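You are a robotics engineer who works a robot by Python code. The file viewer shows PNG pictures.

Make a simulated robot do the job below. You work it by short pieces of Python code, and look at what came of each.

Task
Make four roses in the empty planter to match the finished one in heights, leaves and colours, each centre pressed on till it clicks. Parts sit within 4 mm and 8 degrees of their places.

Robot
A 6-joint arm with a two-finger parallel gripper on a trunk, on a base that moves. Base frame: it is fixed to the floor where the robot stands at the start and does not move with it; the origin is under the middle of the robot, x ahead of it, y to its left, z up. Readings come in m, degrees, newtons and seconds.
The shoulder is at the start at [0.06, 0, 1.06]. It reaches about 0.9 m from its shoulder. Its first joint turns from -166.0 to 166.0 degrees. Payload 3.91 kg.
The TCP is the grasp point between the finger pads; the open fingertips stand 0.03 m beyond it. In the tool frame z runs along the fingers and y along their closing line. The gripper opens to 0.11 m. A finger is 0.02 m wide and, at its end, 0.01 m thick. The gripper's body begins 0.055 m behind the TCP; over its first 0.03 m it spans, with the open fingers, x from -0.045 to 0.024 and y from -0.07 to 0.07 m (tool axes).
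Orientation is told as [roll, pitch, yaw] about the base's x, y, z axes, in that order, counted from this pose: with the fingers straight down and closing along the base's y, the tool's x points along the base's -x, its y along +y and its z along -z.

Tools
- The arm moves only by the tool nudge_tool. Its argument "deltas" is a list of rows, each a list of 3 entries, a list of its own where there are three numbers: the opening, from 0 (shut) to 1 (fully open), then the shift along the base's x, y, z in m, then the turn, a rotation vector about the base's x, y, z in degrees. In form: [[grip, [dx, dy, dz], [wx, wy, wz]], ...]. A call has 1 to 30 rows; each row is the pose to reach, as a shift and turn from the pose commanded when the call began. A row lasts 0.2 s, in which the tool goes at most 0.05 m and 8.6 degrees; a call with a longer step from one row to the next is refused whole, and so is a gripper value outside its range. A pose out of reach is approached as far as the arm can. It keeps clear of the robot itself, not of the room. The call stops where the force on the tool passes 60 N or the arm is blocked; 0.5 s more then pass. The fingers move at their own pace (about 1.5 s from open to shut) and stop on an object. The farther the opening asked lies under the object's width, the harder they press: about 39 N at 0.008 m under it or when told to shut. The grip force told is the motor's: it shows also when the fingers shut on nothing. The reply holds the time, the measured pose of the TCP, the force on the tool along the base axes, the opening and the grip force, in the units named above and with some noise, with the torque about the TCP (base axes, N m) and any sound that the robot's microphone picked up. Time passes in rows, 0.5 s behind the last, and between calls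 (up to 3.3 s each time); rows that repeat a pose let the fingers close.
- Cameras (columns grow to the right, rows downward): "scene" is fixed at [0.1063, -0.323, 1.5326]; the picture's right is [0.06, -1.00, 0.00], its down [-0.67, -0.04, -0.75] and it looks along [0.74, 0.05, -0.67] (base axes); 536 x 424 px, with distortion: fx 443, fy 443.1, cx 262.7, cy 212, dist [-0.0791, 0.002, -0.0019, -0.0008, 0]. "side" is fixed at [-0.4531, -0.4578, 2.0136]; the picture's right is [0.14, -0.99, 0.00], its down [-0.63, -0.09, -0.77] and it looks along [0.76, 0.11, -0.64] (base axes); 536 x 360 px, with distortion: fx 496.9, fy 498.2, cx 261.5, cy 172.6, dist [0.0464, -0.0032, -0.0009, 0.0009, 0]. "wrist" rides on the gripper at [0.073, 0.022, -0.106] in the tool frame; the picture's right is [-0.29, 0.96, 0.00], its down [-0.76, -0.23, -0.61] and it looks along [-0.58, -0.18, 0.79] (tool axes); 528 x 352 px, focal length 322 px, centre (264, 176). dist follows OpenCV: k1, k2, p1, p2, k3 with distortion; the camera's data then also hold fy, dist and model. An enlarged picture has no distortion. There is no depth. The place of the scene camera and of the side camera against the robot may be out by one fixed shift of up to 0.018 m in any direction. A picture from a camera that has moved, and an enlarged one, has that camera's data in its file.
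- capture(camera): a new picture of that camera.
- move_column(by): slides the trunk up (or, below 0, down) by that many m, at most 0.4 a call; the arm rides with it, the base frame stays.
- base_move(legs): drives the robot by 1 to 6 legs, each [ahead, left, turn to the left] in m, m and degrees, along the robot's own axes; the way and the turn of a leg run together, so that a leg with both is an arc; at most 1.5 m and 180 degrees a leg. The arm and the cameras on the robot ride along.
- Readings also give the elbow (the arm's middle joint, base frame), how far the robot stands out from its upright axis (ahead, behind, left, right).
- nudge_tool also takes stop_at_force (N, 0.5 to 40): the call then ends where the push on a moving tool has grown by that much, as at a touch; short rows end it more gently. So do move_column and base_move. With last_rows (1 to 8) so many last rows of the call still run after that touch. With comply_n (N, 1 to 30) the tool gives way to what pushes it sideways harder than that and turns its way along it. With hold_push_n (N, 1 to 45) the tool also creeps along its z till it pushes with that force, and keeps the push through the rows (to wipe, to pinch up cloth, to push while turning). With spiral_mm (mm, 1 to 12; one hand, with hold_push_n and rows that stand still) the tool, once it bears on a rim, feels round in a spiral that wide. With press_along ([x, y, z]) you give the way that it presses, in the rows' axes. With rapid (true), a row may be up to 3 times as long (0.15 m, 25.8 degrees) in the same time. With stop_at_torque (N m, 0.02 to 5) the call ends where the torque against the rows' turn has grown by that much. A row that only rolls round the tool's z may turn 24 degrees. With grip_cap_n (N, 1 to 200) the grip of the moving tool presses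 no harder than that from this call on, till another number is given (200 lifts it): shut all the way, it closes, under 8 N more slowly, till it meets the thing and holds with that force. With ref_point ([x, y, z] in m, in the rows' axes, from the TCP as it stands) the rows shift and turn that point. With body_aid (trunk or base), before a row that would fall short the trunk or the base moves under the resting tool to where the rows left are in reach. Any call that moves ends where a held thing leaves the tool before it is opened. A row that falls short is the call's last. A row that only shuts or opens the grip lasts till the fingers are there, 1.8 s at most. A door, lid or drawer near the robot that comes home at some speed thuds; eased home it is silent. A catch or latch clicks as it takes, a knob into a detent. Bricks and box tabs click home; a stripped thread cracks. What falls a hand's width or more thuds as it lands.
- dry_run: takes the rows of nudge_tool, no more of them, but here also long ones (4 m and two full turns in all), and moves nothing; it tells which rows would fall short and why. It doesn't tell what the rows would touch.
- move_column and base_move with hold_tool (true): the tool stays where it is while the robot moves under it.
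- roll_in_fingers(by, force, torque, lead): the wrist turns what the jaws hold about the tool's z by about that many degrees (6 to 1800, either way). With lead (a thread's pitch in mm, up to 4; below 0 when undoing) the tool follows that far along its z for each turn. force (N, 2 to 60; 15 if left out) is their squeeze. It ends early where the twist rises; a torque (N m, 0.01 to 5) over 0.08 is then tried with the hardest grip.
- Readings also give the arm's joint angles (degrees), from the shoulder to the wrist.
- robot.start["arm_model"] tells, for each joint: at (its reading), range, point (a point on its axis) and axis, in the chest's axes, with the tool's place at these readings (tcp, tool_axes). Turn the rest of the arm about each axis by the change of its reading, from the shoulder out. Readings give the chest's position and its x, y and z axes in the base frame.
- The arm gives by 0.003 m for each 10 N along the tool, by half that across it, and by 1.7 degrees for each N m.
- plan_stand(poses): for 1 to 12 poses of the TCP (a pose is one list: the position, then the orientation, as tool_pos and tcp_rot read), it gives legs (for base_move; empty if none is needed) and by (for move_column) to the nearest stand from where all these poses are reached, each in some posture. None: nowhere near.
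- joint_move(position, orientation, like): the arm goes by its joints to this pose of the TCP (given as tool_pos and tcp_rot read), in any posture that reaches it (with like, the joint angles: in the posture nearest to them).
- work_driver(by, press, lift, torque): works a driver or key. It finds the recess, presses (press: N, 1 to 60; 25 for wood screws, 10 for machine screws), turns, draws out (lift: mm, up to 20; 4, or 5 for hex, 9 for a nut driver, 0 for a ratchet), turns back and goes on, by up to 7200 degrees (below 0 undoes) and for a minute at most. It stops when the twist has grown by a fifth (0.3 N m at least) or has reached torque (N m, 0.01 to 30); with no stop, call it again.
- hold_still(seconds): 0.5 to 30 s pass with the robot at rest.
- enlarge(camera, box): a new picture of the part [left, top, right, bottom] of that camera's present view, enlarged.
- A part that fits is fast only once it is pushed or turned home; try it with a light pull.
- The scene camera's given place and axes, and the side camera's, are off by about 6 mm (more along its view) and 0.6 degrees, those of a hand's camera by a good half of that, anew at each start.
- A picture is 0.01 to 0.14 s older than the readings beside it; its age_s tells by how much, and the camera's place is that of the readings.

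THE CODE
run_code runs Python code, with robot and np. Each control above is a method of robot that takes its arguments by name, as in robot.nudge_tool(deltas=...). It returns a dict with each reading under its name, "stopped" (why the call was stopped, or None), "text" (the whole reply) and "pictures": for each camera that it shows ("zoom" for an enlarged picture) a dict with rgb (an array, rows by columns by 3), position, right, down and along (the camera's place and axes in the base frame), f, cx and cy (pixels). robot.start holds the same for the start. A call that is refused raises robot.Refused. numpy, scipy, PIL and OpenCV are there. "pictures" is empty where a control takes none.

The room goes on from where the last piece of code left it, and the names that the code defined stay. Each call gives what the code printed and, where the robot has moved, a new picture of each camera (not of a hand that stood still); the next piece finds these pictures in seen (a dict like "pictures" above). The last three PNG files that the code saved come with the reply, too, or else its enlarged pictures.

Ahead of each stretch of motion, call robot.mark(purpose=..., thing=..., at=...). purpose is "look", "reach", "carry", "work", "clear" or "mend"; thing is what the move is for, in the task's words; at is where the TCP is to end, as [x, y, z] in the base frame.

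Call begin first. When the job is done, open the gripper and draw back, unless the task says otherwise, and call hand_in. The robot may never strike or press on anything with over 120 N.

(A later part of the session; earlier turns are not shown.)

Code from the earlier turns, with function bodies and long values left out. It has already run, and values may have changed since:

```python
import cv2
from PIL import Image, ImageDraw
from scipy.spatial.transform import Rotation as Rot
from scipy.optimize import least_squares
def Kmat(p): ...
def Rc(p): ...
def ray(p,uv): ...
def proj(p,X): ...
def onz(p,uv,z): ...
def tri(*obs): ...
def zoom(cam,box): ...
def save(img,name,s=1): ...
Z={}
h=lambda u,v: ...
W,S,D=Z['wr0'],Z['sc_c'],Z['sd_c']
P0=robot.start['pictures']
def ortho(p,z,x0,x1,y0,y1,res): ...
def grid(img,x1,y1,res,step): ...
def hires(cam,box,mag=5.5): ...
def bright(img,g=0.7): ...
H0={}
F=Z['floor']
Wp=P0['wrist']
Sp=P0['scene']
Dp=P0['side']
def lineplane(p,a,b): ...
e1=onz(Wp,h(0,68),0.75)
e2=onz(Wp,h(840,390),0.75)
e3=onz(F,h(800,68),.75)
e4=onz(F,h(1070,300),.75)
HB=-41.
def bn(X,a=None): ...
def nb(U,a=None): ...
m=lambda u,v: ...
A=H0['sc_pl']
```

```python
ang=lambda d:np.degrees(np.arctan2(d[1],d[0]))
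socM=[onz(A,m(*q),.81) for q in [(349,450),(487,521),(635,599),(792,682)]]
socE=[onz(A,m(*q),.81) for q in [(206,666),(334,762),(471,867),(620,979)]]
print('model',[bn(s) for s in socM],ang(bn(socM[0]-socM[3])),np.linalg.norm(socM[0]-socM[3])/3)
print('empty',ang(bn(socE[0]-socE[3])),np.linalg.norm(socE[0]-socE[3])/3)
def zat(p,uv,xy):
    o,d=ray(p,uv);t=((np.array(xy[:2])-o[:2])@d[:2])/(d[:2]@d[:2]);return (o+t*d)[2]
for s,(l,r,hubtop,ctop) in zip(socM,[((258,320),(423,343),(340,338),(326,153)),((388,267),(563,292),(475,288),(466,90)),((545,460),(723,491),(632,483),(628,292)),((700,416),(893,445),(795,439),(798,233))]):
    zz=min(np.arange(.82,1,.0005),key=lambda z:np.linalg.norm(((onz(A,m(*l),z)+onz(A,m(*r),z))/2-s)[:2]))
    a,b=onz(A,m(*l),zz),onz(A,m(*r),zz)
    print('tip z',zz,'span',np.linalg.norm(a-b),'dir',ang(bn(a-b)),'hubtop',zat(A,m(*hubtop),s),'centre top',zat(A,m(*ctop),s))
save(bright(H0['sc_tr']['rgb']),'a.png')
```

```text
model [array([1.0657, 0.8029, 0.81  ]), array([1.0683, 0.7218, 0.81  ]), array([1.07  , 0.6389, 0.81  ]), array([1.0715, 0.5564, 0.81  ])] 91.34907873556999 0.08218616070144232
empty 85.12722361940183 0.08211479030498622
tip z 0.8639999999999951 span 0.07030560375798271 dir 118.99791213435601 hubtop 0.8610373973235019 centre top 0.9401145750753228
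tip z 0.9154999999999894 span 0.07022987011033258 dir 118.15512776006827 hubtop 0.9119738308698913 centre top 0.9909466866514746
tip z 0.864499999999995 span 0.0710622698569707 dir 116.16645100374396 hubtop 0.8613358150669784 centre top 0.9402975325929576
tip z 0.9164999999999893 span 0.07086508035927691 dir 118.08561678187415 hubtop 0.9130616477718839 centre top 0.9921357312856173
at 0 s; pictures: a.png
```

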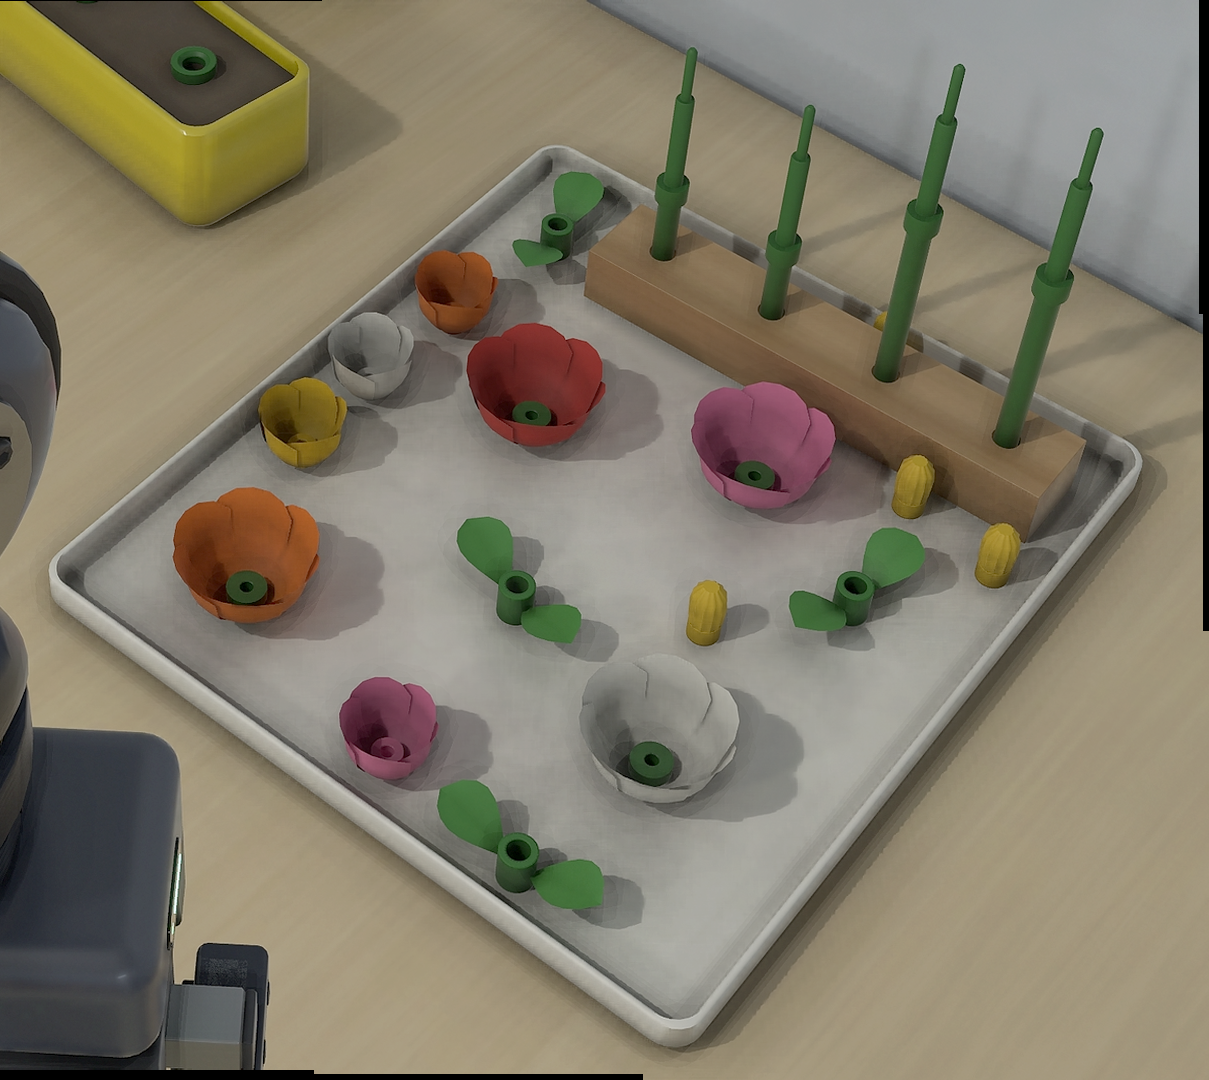

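```python
T=H0['sc_tr']
px=dict(stem1=((662,251),.785),stem2=((771,311),.785),stem3=((885,373),.785),stem4=((1006,438),.785),
 leafA=((518,851),.774),leafB=((517,584),.774),leafC=((855,585),.774),leafD=((557,225),.774),
 Oorange=((246,586),.768),Ored=((531,414),.768),Opink=((754,475),.768),Owhite=((651,760),.768),
 Imag=((388,749),.765),Iyel=((303,440),.765),Iwhite=((372,372),.765),Iorange=((456,306),.765),
 c1=((709,586),.782),c2=((917,461),.782),c3=((1002,529),.782),c4=((887,315),.782))
for k,(q,z) in px.items(): print(k,onz(T,q,z),bn(onz(T,q,z)))
for k,a,b in [('A',(440,792),(603,904)),('B',(463,524),(574,642)),('C',(923,540),(793,621)),('D',(599,176),(515,249))]:
    d=onz(T,a,.776)-onz(T,b,.776);print(k,np.linalg.norm(d),ang(bn(d)))
for b,t in [('stem1',(692,49)),('stem2',(810,107)),('stem3',(960,66)),('stem4',(1098,130))]:
    print(b,zat(T,t,onz(T,*px[b])))
poses=[list(socE[0]+[0,0,.1])+[0,0,-10],list(onz(T,*px['leafD'])+[0,0,.03])+[0,0,-41],list(onz(T,*px['leafC'])+[0,0,.03])+[0,0,-41]]
print(robot.plan_stand(poses=poses)['text'])
poses.append(list(onz(T,*px['c4'])+[0,0,.03])+[0,0,-41]);poses.append(list(onz(T,*px['stem4'])+[0,0,.13])+[0,0,-41])
print(robot.plan_stand(poses=poses)['text'])
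```

```text
stem1 [ 0.9031 -0.4504  0.785 ] [0.9771 0.2526 0.785 ]
stem2 [ 0.868  -0.4954  0.785 ] [0.9801 0.1956 0.785 ]
stem3 [ 0.8337 -0.54    0.785 ] [0.9835 0.1394 0.785 ]
stem4 [ 0.7996 -0.585   0.785 ] [0.9873 0.0831 0.785 ]
leafA [ 0.5991 -0.3827  0.774 ] [0.7032 0.1042 0.774 ]
leafB [ 0.7199 -0.3841  0.774 ] [0.7953 0.1824 0.774 ]
leafC [ 0.7277 -0.5168  0.774 ] [0.8882 0.0873 0.774 ]
leafD [ 0.9292 -0.4054  0.774 ] [0.9672 0.3037 0.774 ]
Oorange [ 0.7171 -0.2773  0.768 ] [0.7231 0.2612 0.768 ]
Ored [ 0.8167 -0.3918  0.768 ] [0.8734 0.2401 0.768 ]
Opink [ 0.7881 -0.4834  0.768 ] [0.9119 0.1522 0.768 ]
Owhite [ 0.6449 -0.433   0.768 ] [0.7708 0.0963 0.768 ]
Imag [ 0.6458 -0.3354  0.765 ] [0.7075 0.1705 0.765 ]
Iyel [ 0.7986 -0.2958  0.765 ] [0.7968 0.3007 0.765 ]
Iwhite [ 0.8399 -0.3237  0.765 ] [0.8463 0.3068 0.765 ]
Iorange [ 0.8829 -0.3599  0.765 ] [0.9024 0.3076 0.765 ]
c1 [ 0.7171 -0.458   0.782 ] [0.8417 0.1248 0.782 ]
c2 [ 0.7874 -0.5477  0.782 ] [0.9536 0.1032 0.782 ]
c3 [ 0.7532 -0.5765  0.782 ] [0.9467 0.059  0.782 ]
c4 [ 0.8718 -0.5462  0.782 ] [1.0163 0.1597 0.782 ]
A 0.0711970178209076 94.52251314574875
B 0.07049907782425226 78.23086859567144
C 0.07101945738135514 -10.826132625311036
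D 0.06550606860560404 3.590301408331281
stem1 0.9002290563350684
stem2 0.9006418309791836
stem3 0.9521207685752107
stem4 0.9519161436920962
legs: None
by: None
legs: None
by: None
at 0 s; pictures: scene, wrist, side
```

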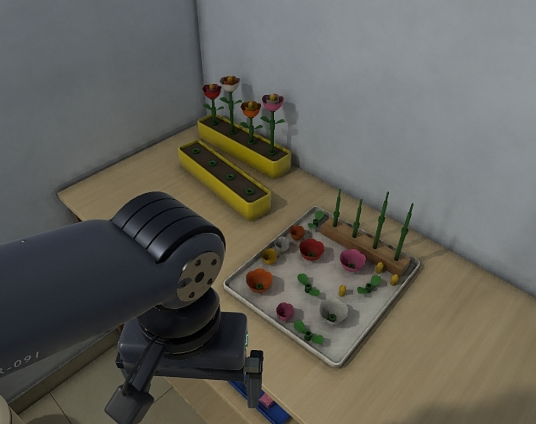

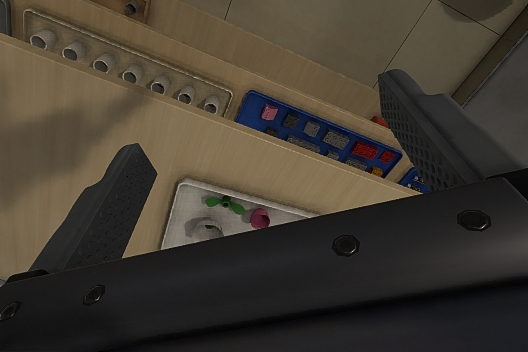

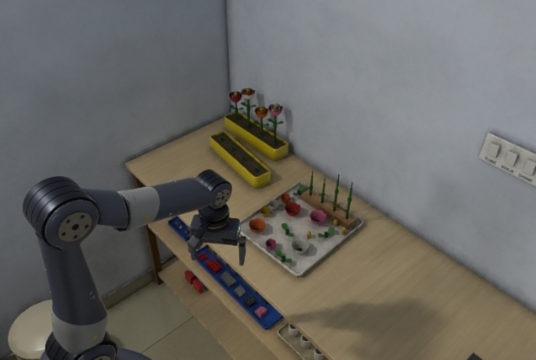

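```python
def ps(poses):
    r=robot.plan_stand(poses=[list(map(float,p)) for p in poses]); L=r['legs']
    x=np.zeros(3)
    if L:
        for a,l,t in L:
            th=np.radians(x[2]); x+= [a*np.cos(th)-l*np.sin(th),a*np.sin(th)+l*np.cos(th),t]
    print(L,r['by'],'-> bench',bn([x[0],x[1],0])[:2],x[2])
s1=socE[0]+[0,0,.1]; c4=onz(T,*px['c4'])+[0,0,.03]; lD=onz(T,*px['leafD'])+[0,0,.03]; c3=onz(T,*px['c3'])+[0,0,.03]
ps([list(s1)+[0,0,-10]]); ps([list(lD)+[0,0,-41]]); ps([list(c4)+[0,0,-41]])
for t in [15,25,35,45]:
    ps([list(s1)+[0,-t,-10],list(c4)+[0,-t,-55],list(c3)+[0,-t,-65]])
for d in [0.30,0.33,0.35,0.36,0.37,0.38]:
    print(d,robot.dry_run(deltas=[[1,[d*.777,-d*.63,-.225],[0,0,0]]])['text'][:300])
```

```text
None None -> bench [0. 0.] 0.0
[[0.3, -0.075, 0.0]] 0.0 -> bench [0.2756 0.1402] 0.0
None None -> bench [0. 0.] 0.0
None None -> bench [0. 0.] 0.0
None None -> bench [0. 0.] 0.0
None None -> bench [0. 0.] 0.0
None None -> bench [0. 0.] 0.0
0.3 every row is in reach
0.33 every row is in reach
0.35 would fall short: row 1 (row 1: joint 3 at its end (1 is at the shoulder); short by 0.013 m and 0.0 degrees; no clear posture reaches the last pose from here; it does with the base 0.1 m ahead and 0.0 to the left; it does with the tool turned by [0.0, -30.0, 0.0] degrees about the base axes; with bo
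0.36 would fall short: row 1 (row 1: joint 3 at its end (1 is at the shoulder); short by 0.025 m and 0.0 degrees; no clear posture reaches the last pose from here; it does with the base 0.1 m ahead and 0.0 to the left; it does with the tool turned by [0.0, -30.0, 0.0] degrees about the base axes; with bo
0.37 would fall short: row 1 (row 1: joint 3 at its end (1 is at the shoulder); short by 0.037 m and 0.0 degrees; no clear posture reaches the last pose from here; it does with the base 0.071 m ahead and -0.071 to the left; it does with the tool turned by [-21.0, -21.0, 0.0] degrees about the base axes; 
0.38 would fall short: row 1 (row 1: joint 3 at its end (1 is at the shoulder); short by 0.048 m and 0.0 degrees; no clear posture reaches the last pose from here; it does with the base 0.071 m ahead and -0.071 to the left; it does with the tool turned by [-21.0, -21.0, 0.0] degrees about the base axes;
at 0 s; pictures: scene, wrist, side
```

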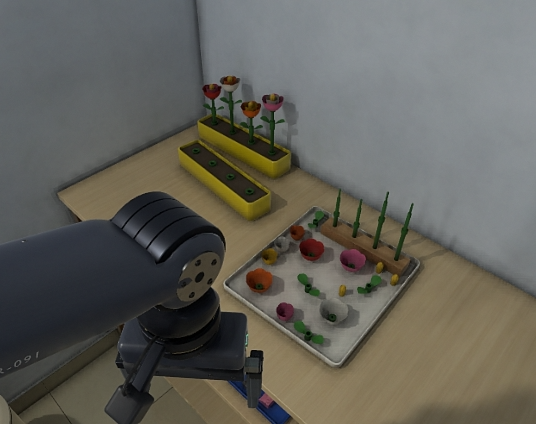

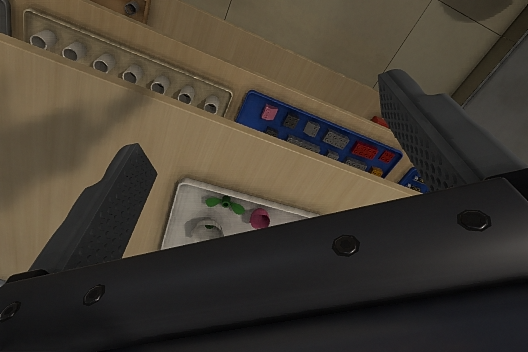

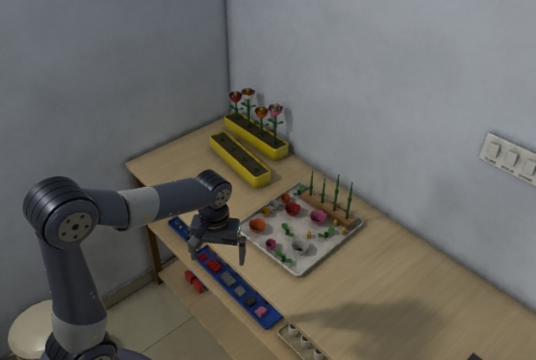

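```python
Z['bin_sc']=zoom('scene',[0,340,106,424]); Z['bin_sd']=zoom('side',[0,280,120,360])
save(bright(Z['bin_sc']['rgb']),'a.png',1.5); save(bright(Z['bin_sd']['rgb']),'b.png',2)
Z['bin_w']=zoom('wrist',[400,0,528,85]); save(bright(Z['bin_w']['rgb']),'c.png',1.5)
```

```text
at 0 s; pictures: a.png, b.png, c.png
```

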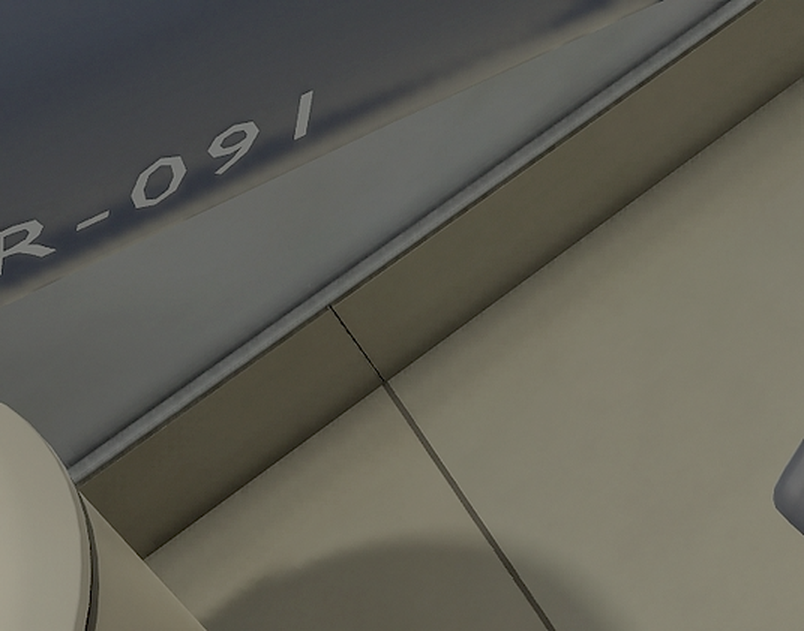

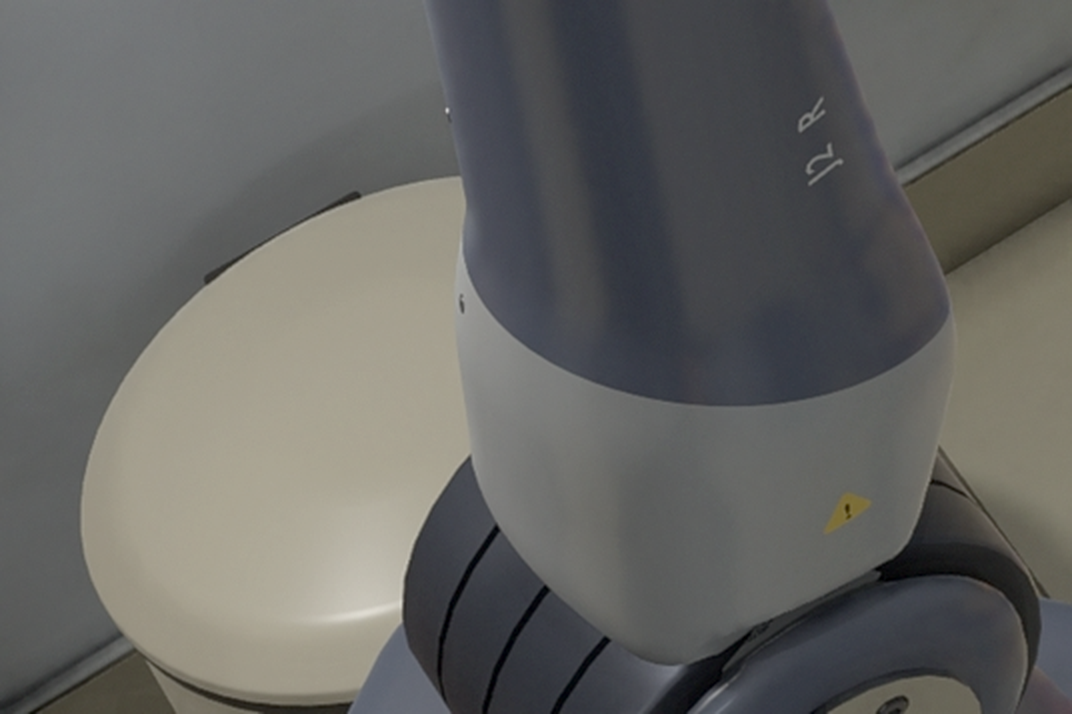

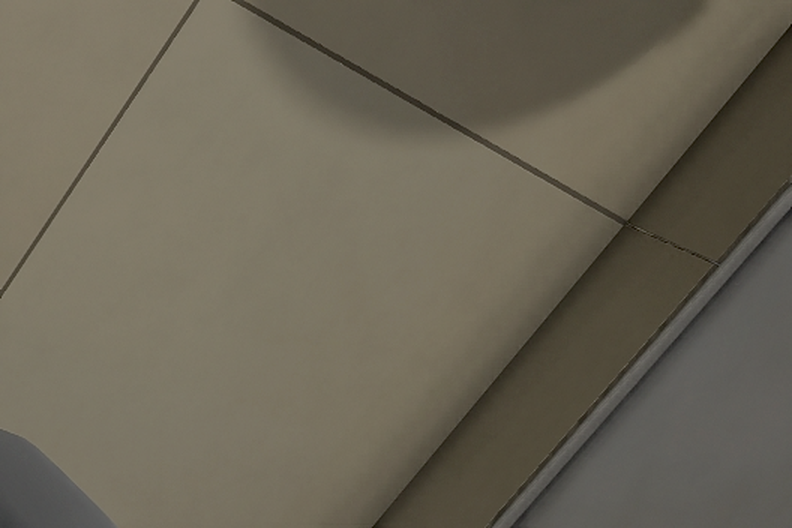

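```python
g=lambda s:(lambda u,v:((u+.5)/s-.5,(v+.5)/s-.5))
pa=[g(1.5)(*q) for q in [(70,478),(85,520),(91,570),(86,628)]]
pb=[h(*q) for q in [(135,645),(200,685),(300,705),(345,703)]]
pc=[h(*q) for q in [(81,510),(100,420),(150,338),(280,232),(370,193),(455,177)]]
def res(x):
    c=x[:2];z=x[2];r=x[3]
    return [np.linalg.norm(bn(onz(Z['bin_sc'],q,z))[:2]-c)-r for q in pa]+[np.linalg.norm(bn(onz(Z['bin_sd'],q,z))[:2]-c)-r for q in pb]+[np.linalg.norm(bn(onz(Z['bin_sd'],q,z+.015))[:2]-c)-r for q in pc]
s=least_squares(res,[.05,.76,.3,.12]);print(s.x,s.fun)
for z in [.25,.28,.31,.34]:
    s=least_squares(lambda x:res([x[0],x[1],z,x[2]]),[.05,.76,.12]);print(z,s.x,np.abs(s.fun).max())
print(bn(onz(Z['bin_sc'],g(1.5)(384,381),0)),bn(onz(Z['bin_w'],g(1.5)(627,223),0)))
```

```text
[0.05   0.6771 0.3843 0.12  ] [-0.0005 -0.0003  0.0002  0.0009  0.0005 -0.0007 -0.0003  0.0001 -0.0001  0.0002  0.0004 -0.0001  0.0001 -0.0004]
0.25 [0.0456 0.7929 0.1224] 0.010897506557075609
0.28 [0.0464 0.7671 0.1217] 0.008434456071535187
0.31 [0.0472 0.7413 0.1211] 0.006047989460716052
0.34 [0.0482 0.7154 0.1206] 0.0037471586691241177
[0.2632 0.8901 0.    ] [0.271  0.8915 0.    ]
at 0 s; pictures: none, as the robot has not moved
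```

```python
def Rtool(rpy): return Rot.from_euler('xyz',rpy,degrees=True).as_matrix()@np.diag([-1.,1,-1])
rs=[robot.capture(camera='wrist') for i in range(8)]
print(rs[0].keys())
H0['sc_g']=hires('scene',[100,225,285,424]); H0['sd_g']=hires('side',[165,160,285,335])
def fingerpts(pos,R,w):
    return np.array([np.array(pos)+R@np.array([x,s*(w/2+t),0.03]) for s in (-1,1) for t in (0,.01) for x in (-.01,.01)])
def mark(p,pts,col=(255,0,0),img=None,r=2):
    im=Image.fromarray(bright(p['rgb']) if img is None else img);d=ImageDraw.Draw(im)
    for u,v in np.atleast_2d(proj(p,pts)): d.ellipse([u-r,v-r,u+r,v+r],fill=col)
    return np.array(im)
fp=fingerpts([.3406,-.2272,1.0803],Rtool([0,0,0]),.11)
save(mark(H0['sc_g'],fp),'a.png');save(mark(H0['sd_g'],fp),'b.png',1.3);save(mark(Wp,fp,r=1),'c.png',2)
```

```text
dict_keys(['stopped', 'text', 'taken', 'pictures'])
at 0 s; pictures: a.png, b.png, c.png
```

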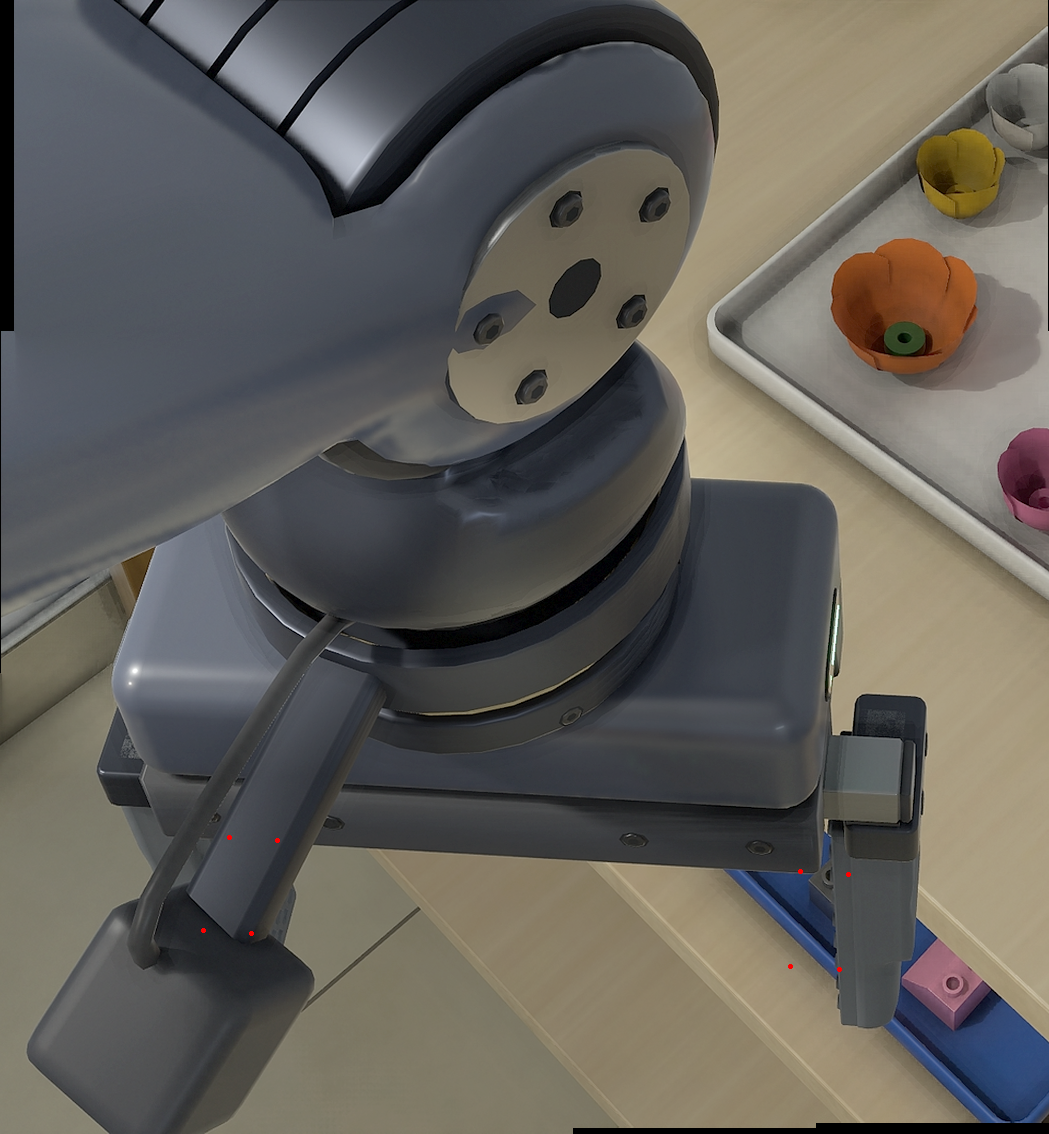

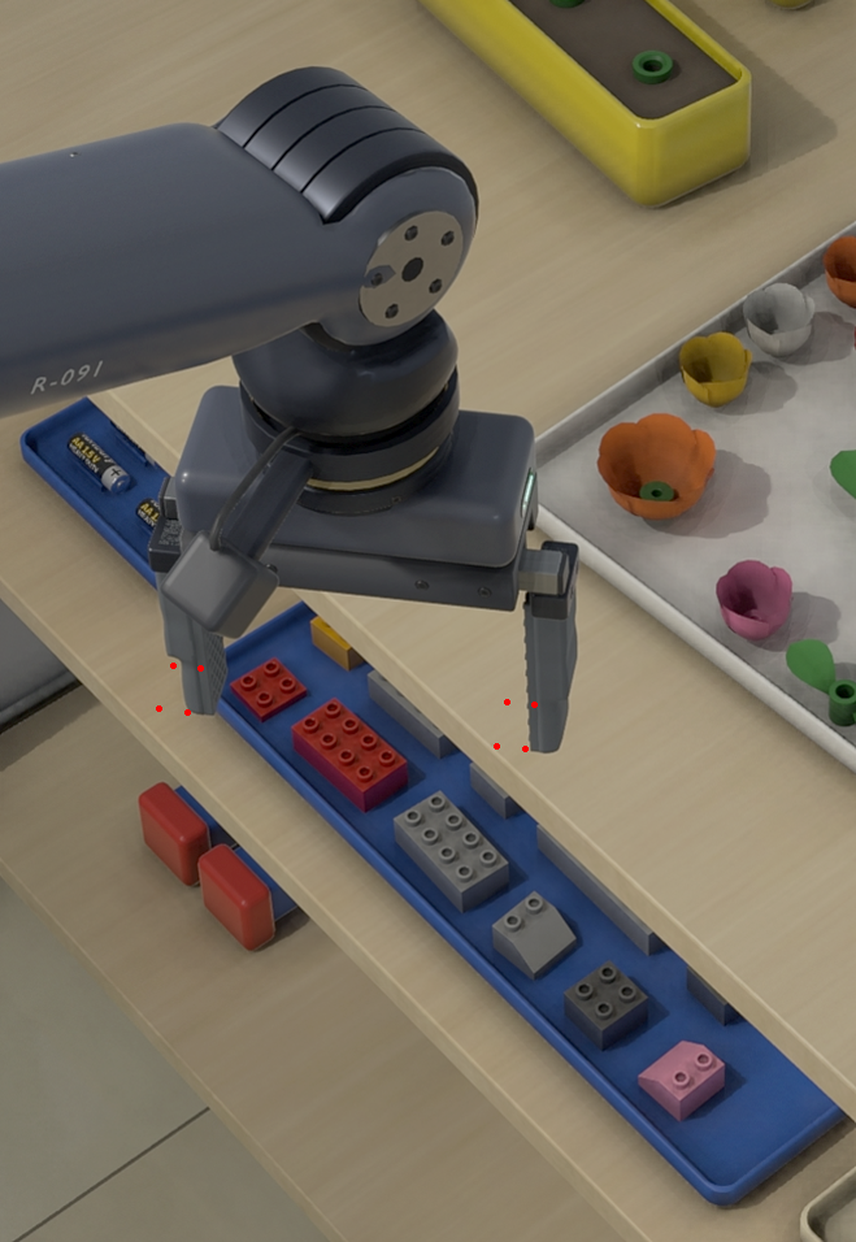

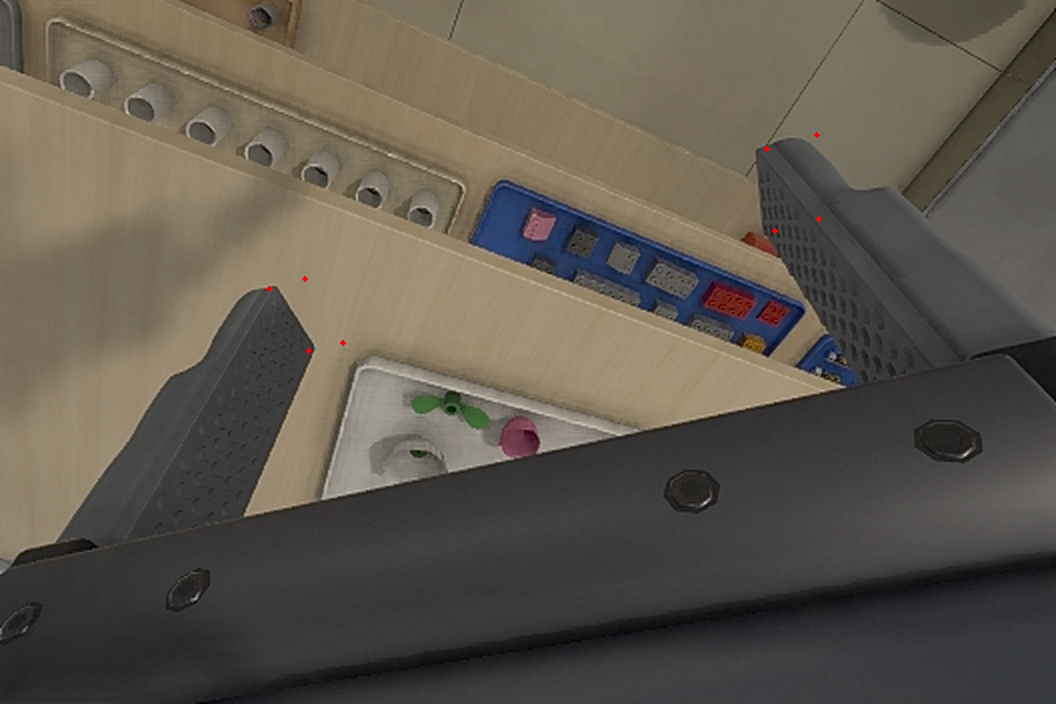

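```python
for r in rs[:4]: print(r['text'][:200],r['taken'],{k:v for k,v in r['pictures']['wrist'].items() if k!='rgb'})
for i in range(3):
    r=robot.dry_run(deltas=[[1,[0,0,0],[0,0,0]]]);print({k:v for k,v in r.items() if k!='pictures'})
H0['wr']=hires('wrist',[0,0,528,300],mag=3)
print(H0['wr']['rgb'].shape)
save(bright(H0['wr']['rgb']),'a.png')
```

```text
taken  {'position': array([ 0.269 , -0.2064,  1.1851]), 'right': array([ 0.2915,  0.9566, -0.0018]), 'down': array([ 0.7598, -0.2305,  0.6079]), 'along': array([ 0.5811, -0.1786, -0.794 ]), 'f': 321.7, 'cx': 264.0, 'cy': 176.0, 'age_s': 0.043}
taken  {'position': array([ 0.269 , -0.2064,  1.1851]), 'right': array([ 0.2915,  0.9566, -0.0018]), 'down': array([ 0.7598, -0.2305,  0.6079]), 'along': array([ 0.5811, -0.1786, -0.794 ]), 'f': 321.7, 'cx': 264.0, 'cy': 176.0, 'age_s': 0.043}
taken  {'position': array([ 0.269 , -0.2064,  1.1851]), 'right': array([ 0.2915,  0.9566, -0.0018]), 'down': array([ 0.7598, -0.2305,  0.6079]), 'along': array([ 0.5811, -0.1786, -0.794 ]), 'f': 321.7, 'cx': 264.0, 'cy': 176.0, 'age_s': 0.043}
taken  {'position': array([ 0.269 , -0.2064,  1.1851]), 'right': array([ 0.2915,  0.9566, -0.0018]), 'down': array([ 0.7598, -0.2305,  0.6079]), 'along': array([ 0.5811, -0.1786, -0.794 ]), 'f': 321.7, 'cx': 264.0, 'cy': 176.0, 'age_s': 0.043}
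{'stopped': None, 'text': 'every row is in reach', 'every row is in reach': ''}
{'stopped': None, 'text': 'every row is in reach', 'every row is in reach': ''}
{'stopped': None, 'text': 'every row is in reach', 'every row is in reach': ''}
(900, 1584, 3)
at 0 s; pictures: scene, wrist, side, a.png
```

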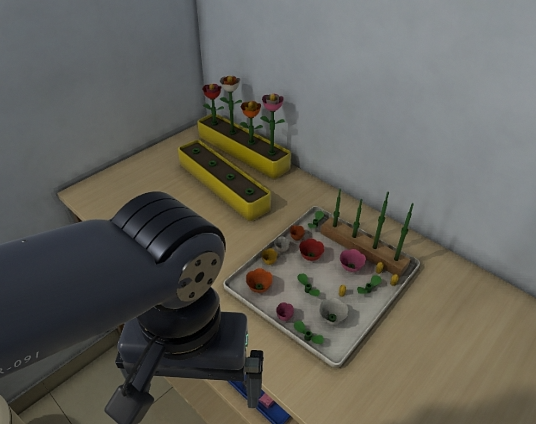

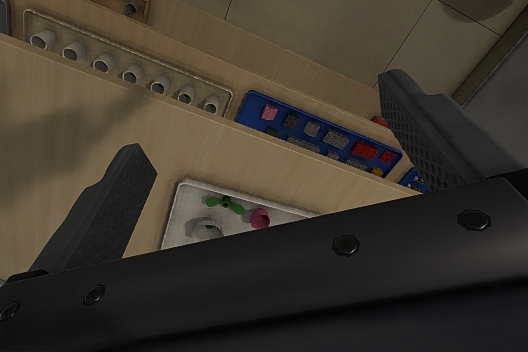

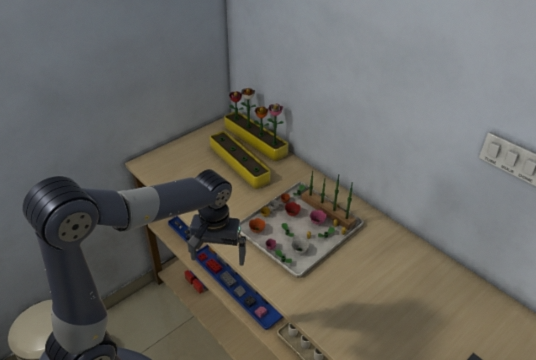

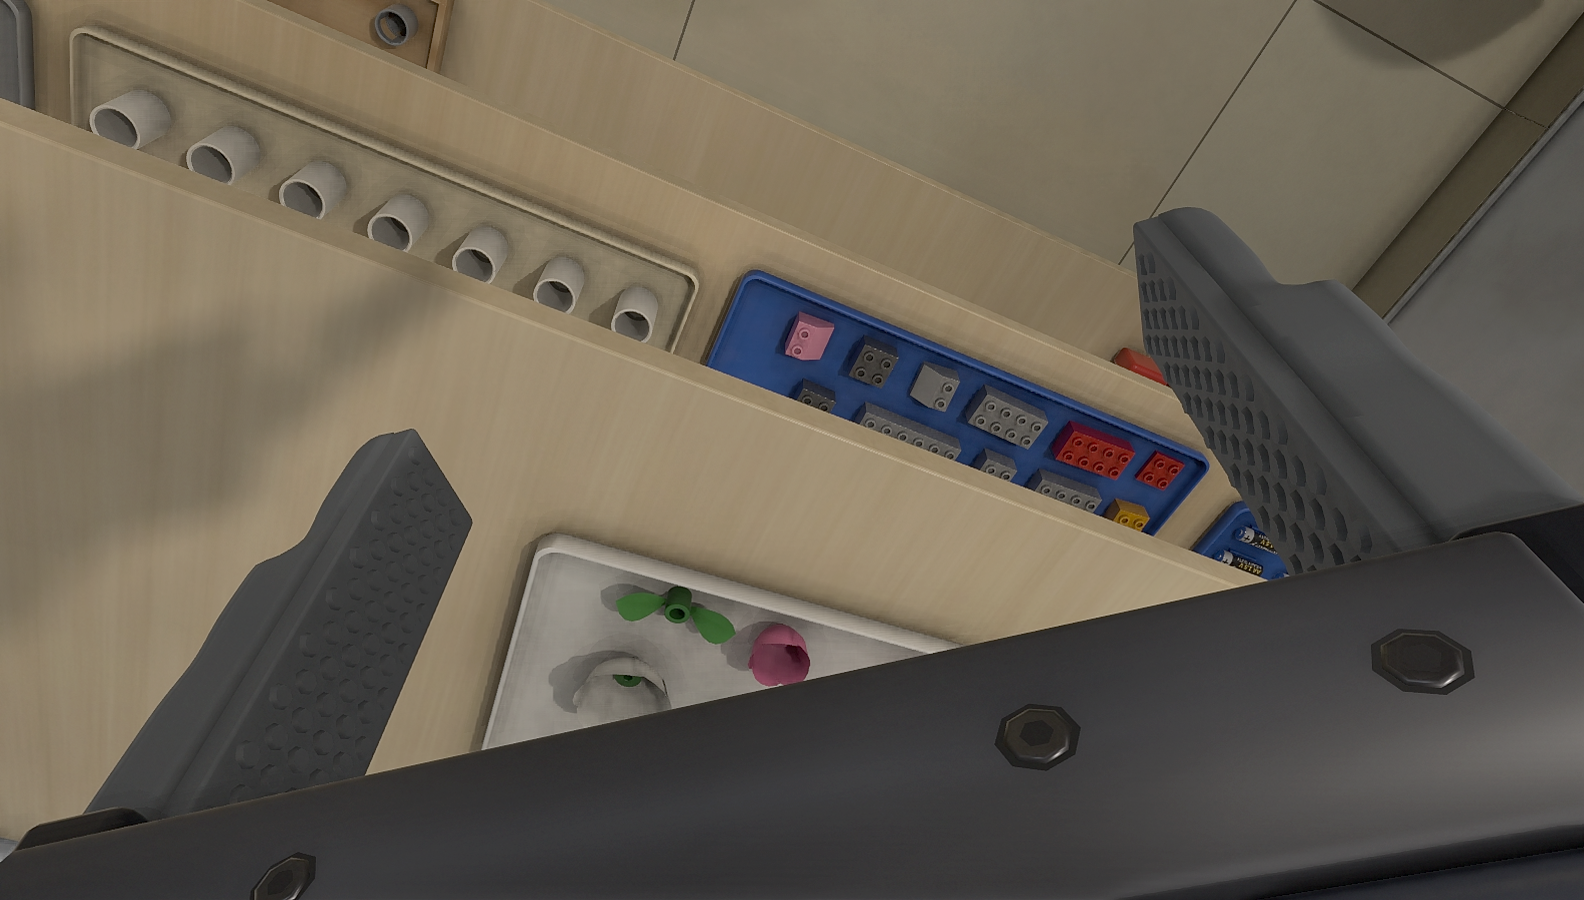

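```python
def corr(p,x):  # x: shift (base for fixed / camera frame for wrist) and rotation in camera frame
    q=dict(p);R=Rc(p);dR=Rot.from_rotvec(x[3:6]).as_matrix()
    q['position']=np.array(p['position'])+R.T@x[:3]
    R2=dR.T@R;q['right'],q['down'],q['along']=R2;return q
def pj(p,X):
    if 'dist' in p: return proj(p,X)
    c=Rc(p)@(np.array(X)-p['position']);return np.array([p['f']*c[0]/c[2]+p['cx'],p['f']*c[1]/c[2]+p['cy']])
SG,DG,WR=H0['sc_g'],H0['sd_g'],H0['wr'];s13=g(1.3)
OB=[]
def ob(cam,p,name,uv,sig=1.5): OB.append((cam,p,name,np.array(uv,float),sig))
for n,a,b in [('disc',(575,287),(412,269)),('b1',(568,210),(411,233)),('b2',(657,207),(448,238)),('b3',(634,314),(436,286)),('b4',(533,389),(392,312)),('T:s-in',(633,841),(422,584)),('T:s-out',(761,848),(485,591)),('Oorange',(904,338),(656,492))]:
    ob('scene',SG,n,a);ob('side',DG,n,s13(*b))
ob('scene',SG,'T:s+in',(334,823),3);ob('scene',SG,'pk1',(954,982))
for n,a,b in [('pk1',(804,334),(682,1077)),('pk2',(797,351),(704,1059)),('dg1',(869,355),(604,1008)),('dg2',(887,362),(584,989)),('dg3',(862,373),(627,991)),('dg4',(880,380),(607,971)),('g1',(948,388),(514,919)),('g2',(941,404),(534,900)),('r1',(1157,466),(264,697)),('r2',(1171,470),(249,678)),('r3',(1148,479),(286,685)),('r4',(1163,484),(271,666))]:
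    ob('wrist',WR,n,a);ob('side',DG,n,s13(*b))
for n,a in [('T:s-in',(283,879)),('T:s+in',(1037,736))]: ob('wrist',WR,n,a,5)
ob('wrist',WR,'F:tile',(1505,109));ob('scene',Z['bin_sc'],'F:tile',g(1.5)(384,381));ob('wrist',WR,'skirt',(1547,127));ob('scene',Z['bin_sc'],'skirt',g(1.5)(330,306))
for n,a,b,c in [('leafA',(496,299),(466,473),(418,414)),('Owhite',(372,461),(699,315),(632,319))]:
    ob('wrist',W,n,h(*a));ob('scene',S,n,h(*b));ob('side',D,n,h(*c))
for i,(a,b) in enumerate(zip([(206,666),(334,762),(471,867),(620,979)],[(342,177),(445,269),(554,365),(669,467)])):
    ob('scene',A,'sock%d'%(i+1),m(*a));ob('side',Z['sd_pl'],'sock%d'%(i+1),h(*b))
for n,a,b in [('tip1',(692,52),(594,64)),('tip2',(810,110),(664,105)),('tip3',(960,69),(744,84)),('tip4',(1098,133),(821,129)),('leafC',(855,585),(672,417)),('leafD',(557,225),(516,177))]:
    ob('scene',T,n,a);ob('side',Z['sd_tr'],n,h(*b))
for n,a in [('K:-+',(414,429)),('K:--',(472,523)),('K:++',(1134,227))]: ob('wrist',WR,n,a,8)
ob('scene',SG,'K:-+',(841,1024),4);ob('side',DG,'K:-+',s13(528,752),3);ob('side',DG,'K:++',s13(214,714),3)
tp0=np.array([.3404,-.2274,1.08]);R0=Rtool([0,0,0])
KP={'K:-+':[.01,-.055,.03],'K:--':[-.01,-.055,.03],'K:++':[.01,.055,.03]}
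names=sorted({o[2] for o in OB if o[2][:2]!='K:'})
X0=np.array([tri(*[(o[1],o[3]) for o in OB if o[2]==n])[0] for n in names])
def resid(x,verbose=False):
    C={'scene':x[0:6],'side':x[6:12],'wrist':x[12:18]};sh=x[18:21];P=dict(zip(names,x[21:].reshape(-1,3)));r=[]
    for cam,p,n,uv,sig in OB:
        X=tp0+R0@KP[n] if n in KP else P[n]
        e=(pj(corr(p,C[cam]),X)-uv);r+=list(e/sig)
        if verbose and np.abs(e/sig).max()>1.5: print(cam,n,e)
    for c,p in [('scene',Sp),('side',Dp)]: r+=list((C[c][:3]-Rc(p)@sh)/[.004,.004,.007])+list(C[c][3:]/np.radians(.45))
    r+=list(C['wrist'][:3]/.003)+list(C['wrist'][3:]/np.radians(.3))+list(sh/.01)
    r+=[P['F:tile'][2]/.002,((P['T:s-in']+P['T:s+in'])[1]/2-tp0[1])/.0005,(P['T:s-in']-P['T:s+in'])[0]/.0005,(P['T:s-in']-P['T:s+in'])[2]/.0005]
    return np.array(r)
s=least_squares(resid,np.r_[np.zeros(21),X0.ravel()],x_scale=1e-3,loss='soft_l1');resid(s.x,True)
CC={'scene':s.x[0:6],'side':s.x[6:12],'wrist':s.x[12:18]}
for c in CC: print(c,CC[c][:3]*1000,np.degrees(CC[c][3:]))
print(s.x[18:21])
for n,X in zip(names,s.x[21:].reshape(-1,3)):
    if n[:2] in('so','le','ti','Oo','Ow','T:','F:'): print(n,X,bn(X))
def resb(x):
    c=x[:2];z=x[2];r=x[3];a=corr(Z['bin_sc'],CC['scene']);b=corr(Z['bin_sd'],CC['side'])
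    return [np.linalg.norm(bn(onz(a,q,z))[:2]-c)-r for q in pa]+[np.linalg.norm(bn(onz(b,q,z))[:2]-c)-r for q in pb]+[np.linalg.norm(bn(onz(b,q,z+.015))[:2]-c)-r for q in pc]
print(least_squares(resb,[.05,.76,.3,.12]).x)
```

```text
scene [-10.4789  -2.8253  21.634 ] [-0.1403  0.0201  0.0013]
side [-9.1841  0.7462 13.6399] [-0.037  -0.1431 -0.1975]
wrist [ 3.627  -1.5774  4.9847] [0.0784 0.2125 0.0311]
[ 0.0102  0.0103 -0.0083]
F:tile [0.7905 0.5024 0.    ] [0.267  0.8978 0.    ]
Oorange [ 0.7116 -0.2678  0.78  ] [0.7127 0.2648 0.78  ]
Owhite [ 0.646  -0.4189  0.7753] [0.7624 0.1077 0.7753]
T:s+in [ 0.3168 -0.2025  1.1436] [0.3719 0.055  1.1436]
T:s-in [ 0.3168 -0.2521  1.1436] [0.4044 0.0176 1.1436]
T:s-out [ 0.3167 -0.2731  1.144 ] [0.4181 0.0017 1.144 ]
leafA [ 0.6018 -0.3698  0.7814] [0.6967 0.1157 0.7814]
leafC [ 0.7263 -0.5004  0.781 ] [0.8764 0.0988 0.781 ]
leafD [ 0.9246 -0.3923  0.7785] [0.9552 0.3106 0.7785]
sock1 [ 1.1532 -0.0593  0.8177] [0.9092 0.7118 0.8177]
sock2 [ 1.0857 -0.1169  0.8255] [0.8961 0.6241 0.8255]
sock3 [ 1.0442 -0.1691  0.8137] [0.899  0.5574 0.8137]
sock4 [ 0.9885 -0.2247  0.8125] [0.8934 0.4789 0.8125]
tip1 [ 0.898  -0.436   0.9012] [0.9638 0.2601 0.9012]
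tip2 [ 0.8645 -0.4797  0.9013] [0.9672 0.2051 0.9013]
tip3 [ 0.8284 -0.5227  0.9538] [0.9681 0.149  0.9538]
tip4 [ 0.796  -0.5666  0.9531] [0.9724 0.0946 0.9531]
[0.0468 0.7211 0.3343 0.1229]
at 0 s; pictures: none, as the robot has not moved
```

```python
LOG=[]
def rd(r):
    LOG.append({k:v for k,v in r.items() if k!='pictures'})
    print({k:r[k] for k in ['stopped','t','tool_pos','tcp_rot','ft_force','moment','width','gripper_force','joint angles'] if k in r})
robot.mark(purpose='reach',thing='tray of rose parts and empty planter',at=[0.74,-0.172,1.08])
r=robot.base_move(legs=[[0.24,0.033,0]]);print(r['text']);LOG.append({k:v for k,v in r.items() if k!='pictures'})
H1={'wr':hires('wrist',[0,0,528,300],mag=3)}
print({k:v for k,v in H1['wr'].items() if k!='rgb'}); print(robot.capture(camera='scene')['pictures']['scene']['position'])
save(bright(H1['wr']['rgb']),'a.png')
```

```text
t: 2.0
tool_pos: [0.5777, -0.1934, 1.0801]
tcp_rot: [-0.1, 0.1, 0.2]
ft_force: [-0.2, -0.6, -0.3]
moment: [-0.03, 0.02, 0.05]
width: 0.1101
gripper_force: 0.1
joint angles: [39.0, 13.0, 0.0, 95.8, 0.0, 71.2, -39.0]
elbow: [0.3367, 0.0009, 1.4216]
trunk travel left (down, up): [-0.5, 0.09]
robot x, y, heading: [0.2348, 0.0328, 0.5]
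stands out: [0.395, 0.296, 0.296, 0.297]
chest position: [0.2371, 0.0327, 1.0592]
chest axes: [[1.0, 0.0043, -0.0003], [-0.0043, 1.0, 0.0], [0.0003, 0.0, 1.0]]
{'position': array([ 0.5065, -0.1715,  1.1849]), 'right': array([0.2847, 0.9586, 0.0001]), 'down': array([ 0.7619, -0.2263,  0.6069]), 'along': array([ 0.5818, -0.1727, -0.7948]), 'f': 965.0999999999999, 'cx': np.float64(791.9719188940685), 'cy': np.float64(528.0471591733119)}
[ 0.1063 -0.323   1.5326]
at 2 s; pictures: scene, wrist, side, a.png
```

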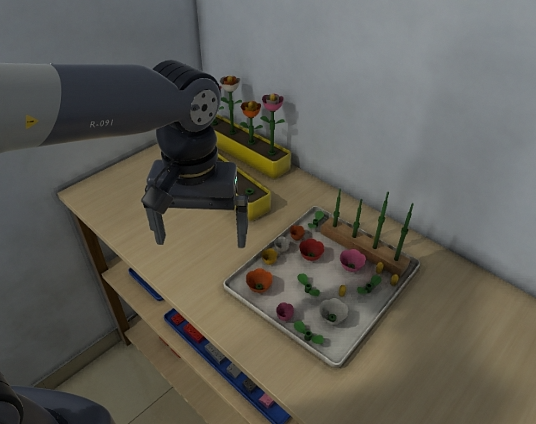

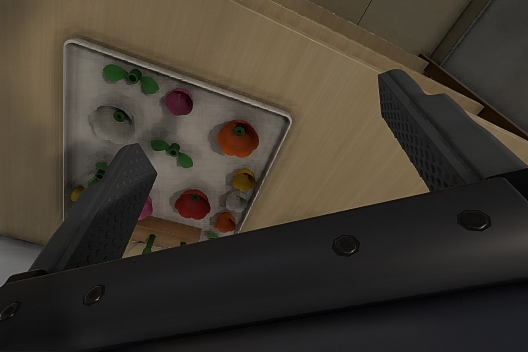

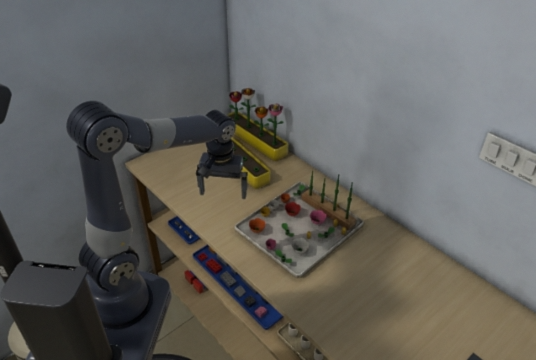

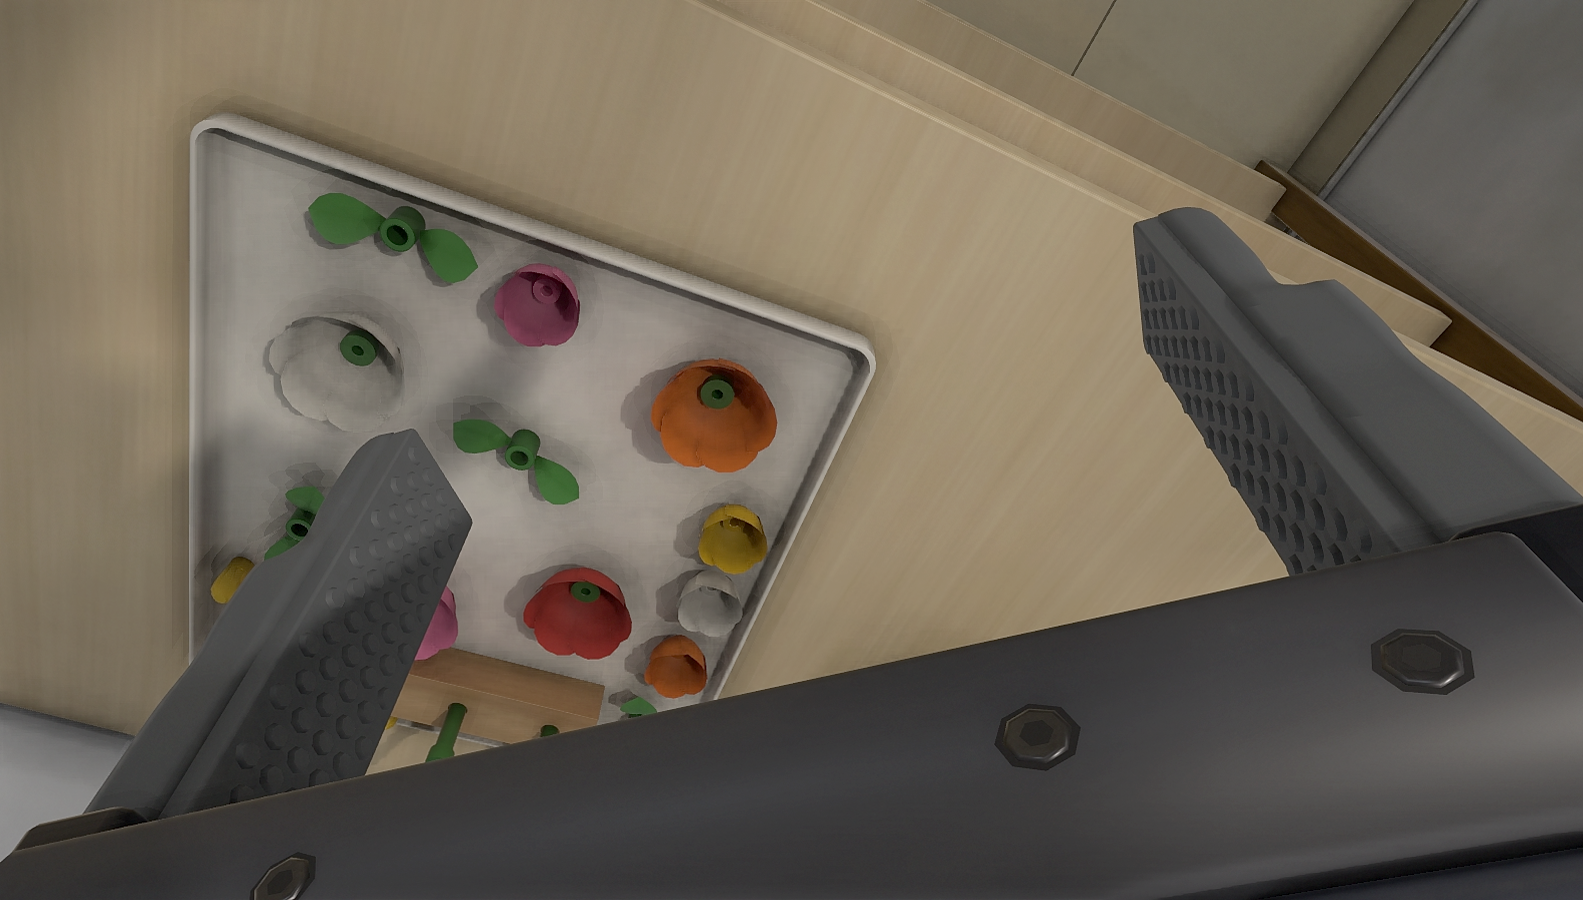

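```python
H1['sc_g']=hires('scene',[135,55,260,255]); H1['sd_g']=hires('side',[185,105,260,205])
Z['base']=zoom('side',[90,260,240,360]); save(bright(Z['base']['rgb']),'a.png',2)
save(bright(H1['sc_g']['rgb']),'b.png'); save(bright(H1['sd_g']['rgb']),'c.png',2)
```

```text
at 2 s; pictures: a.png, b.png, c.png
```

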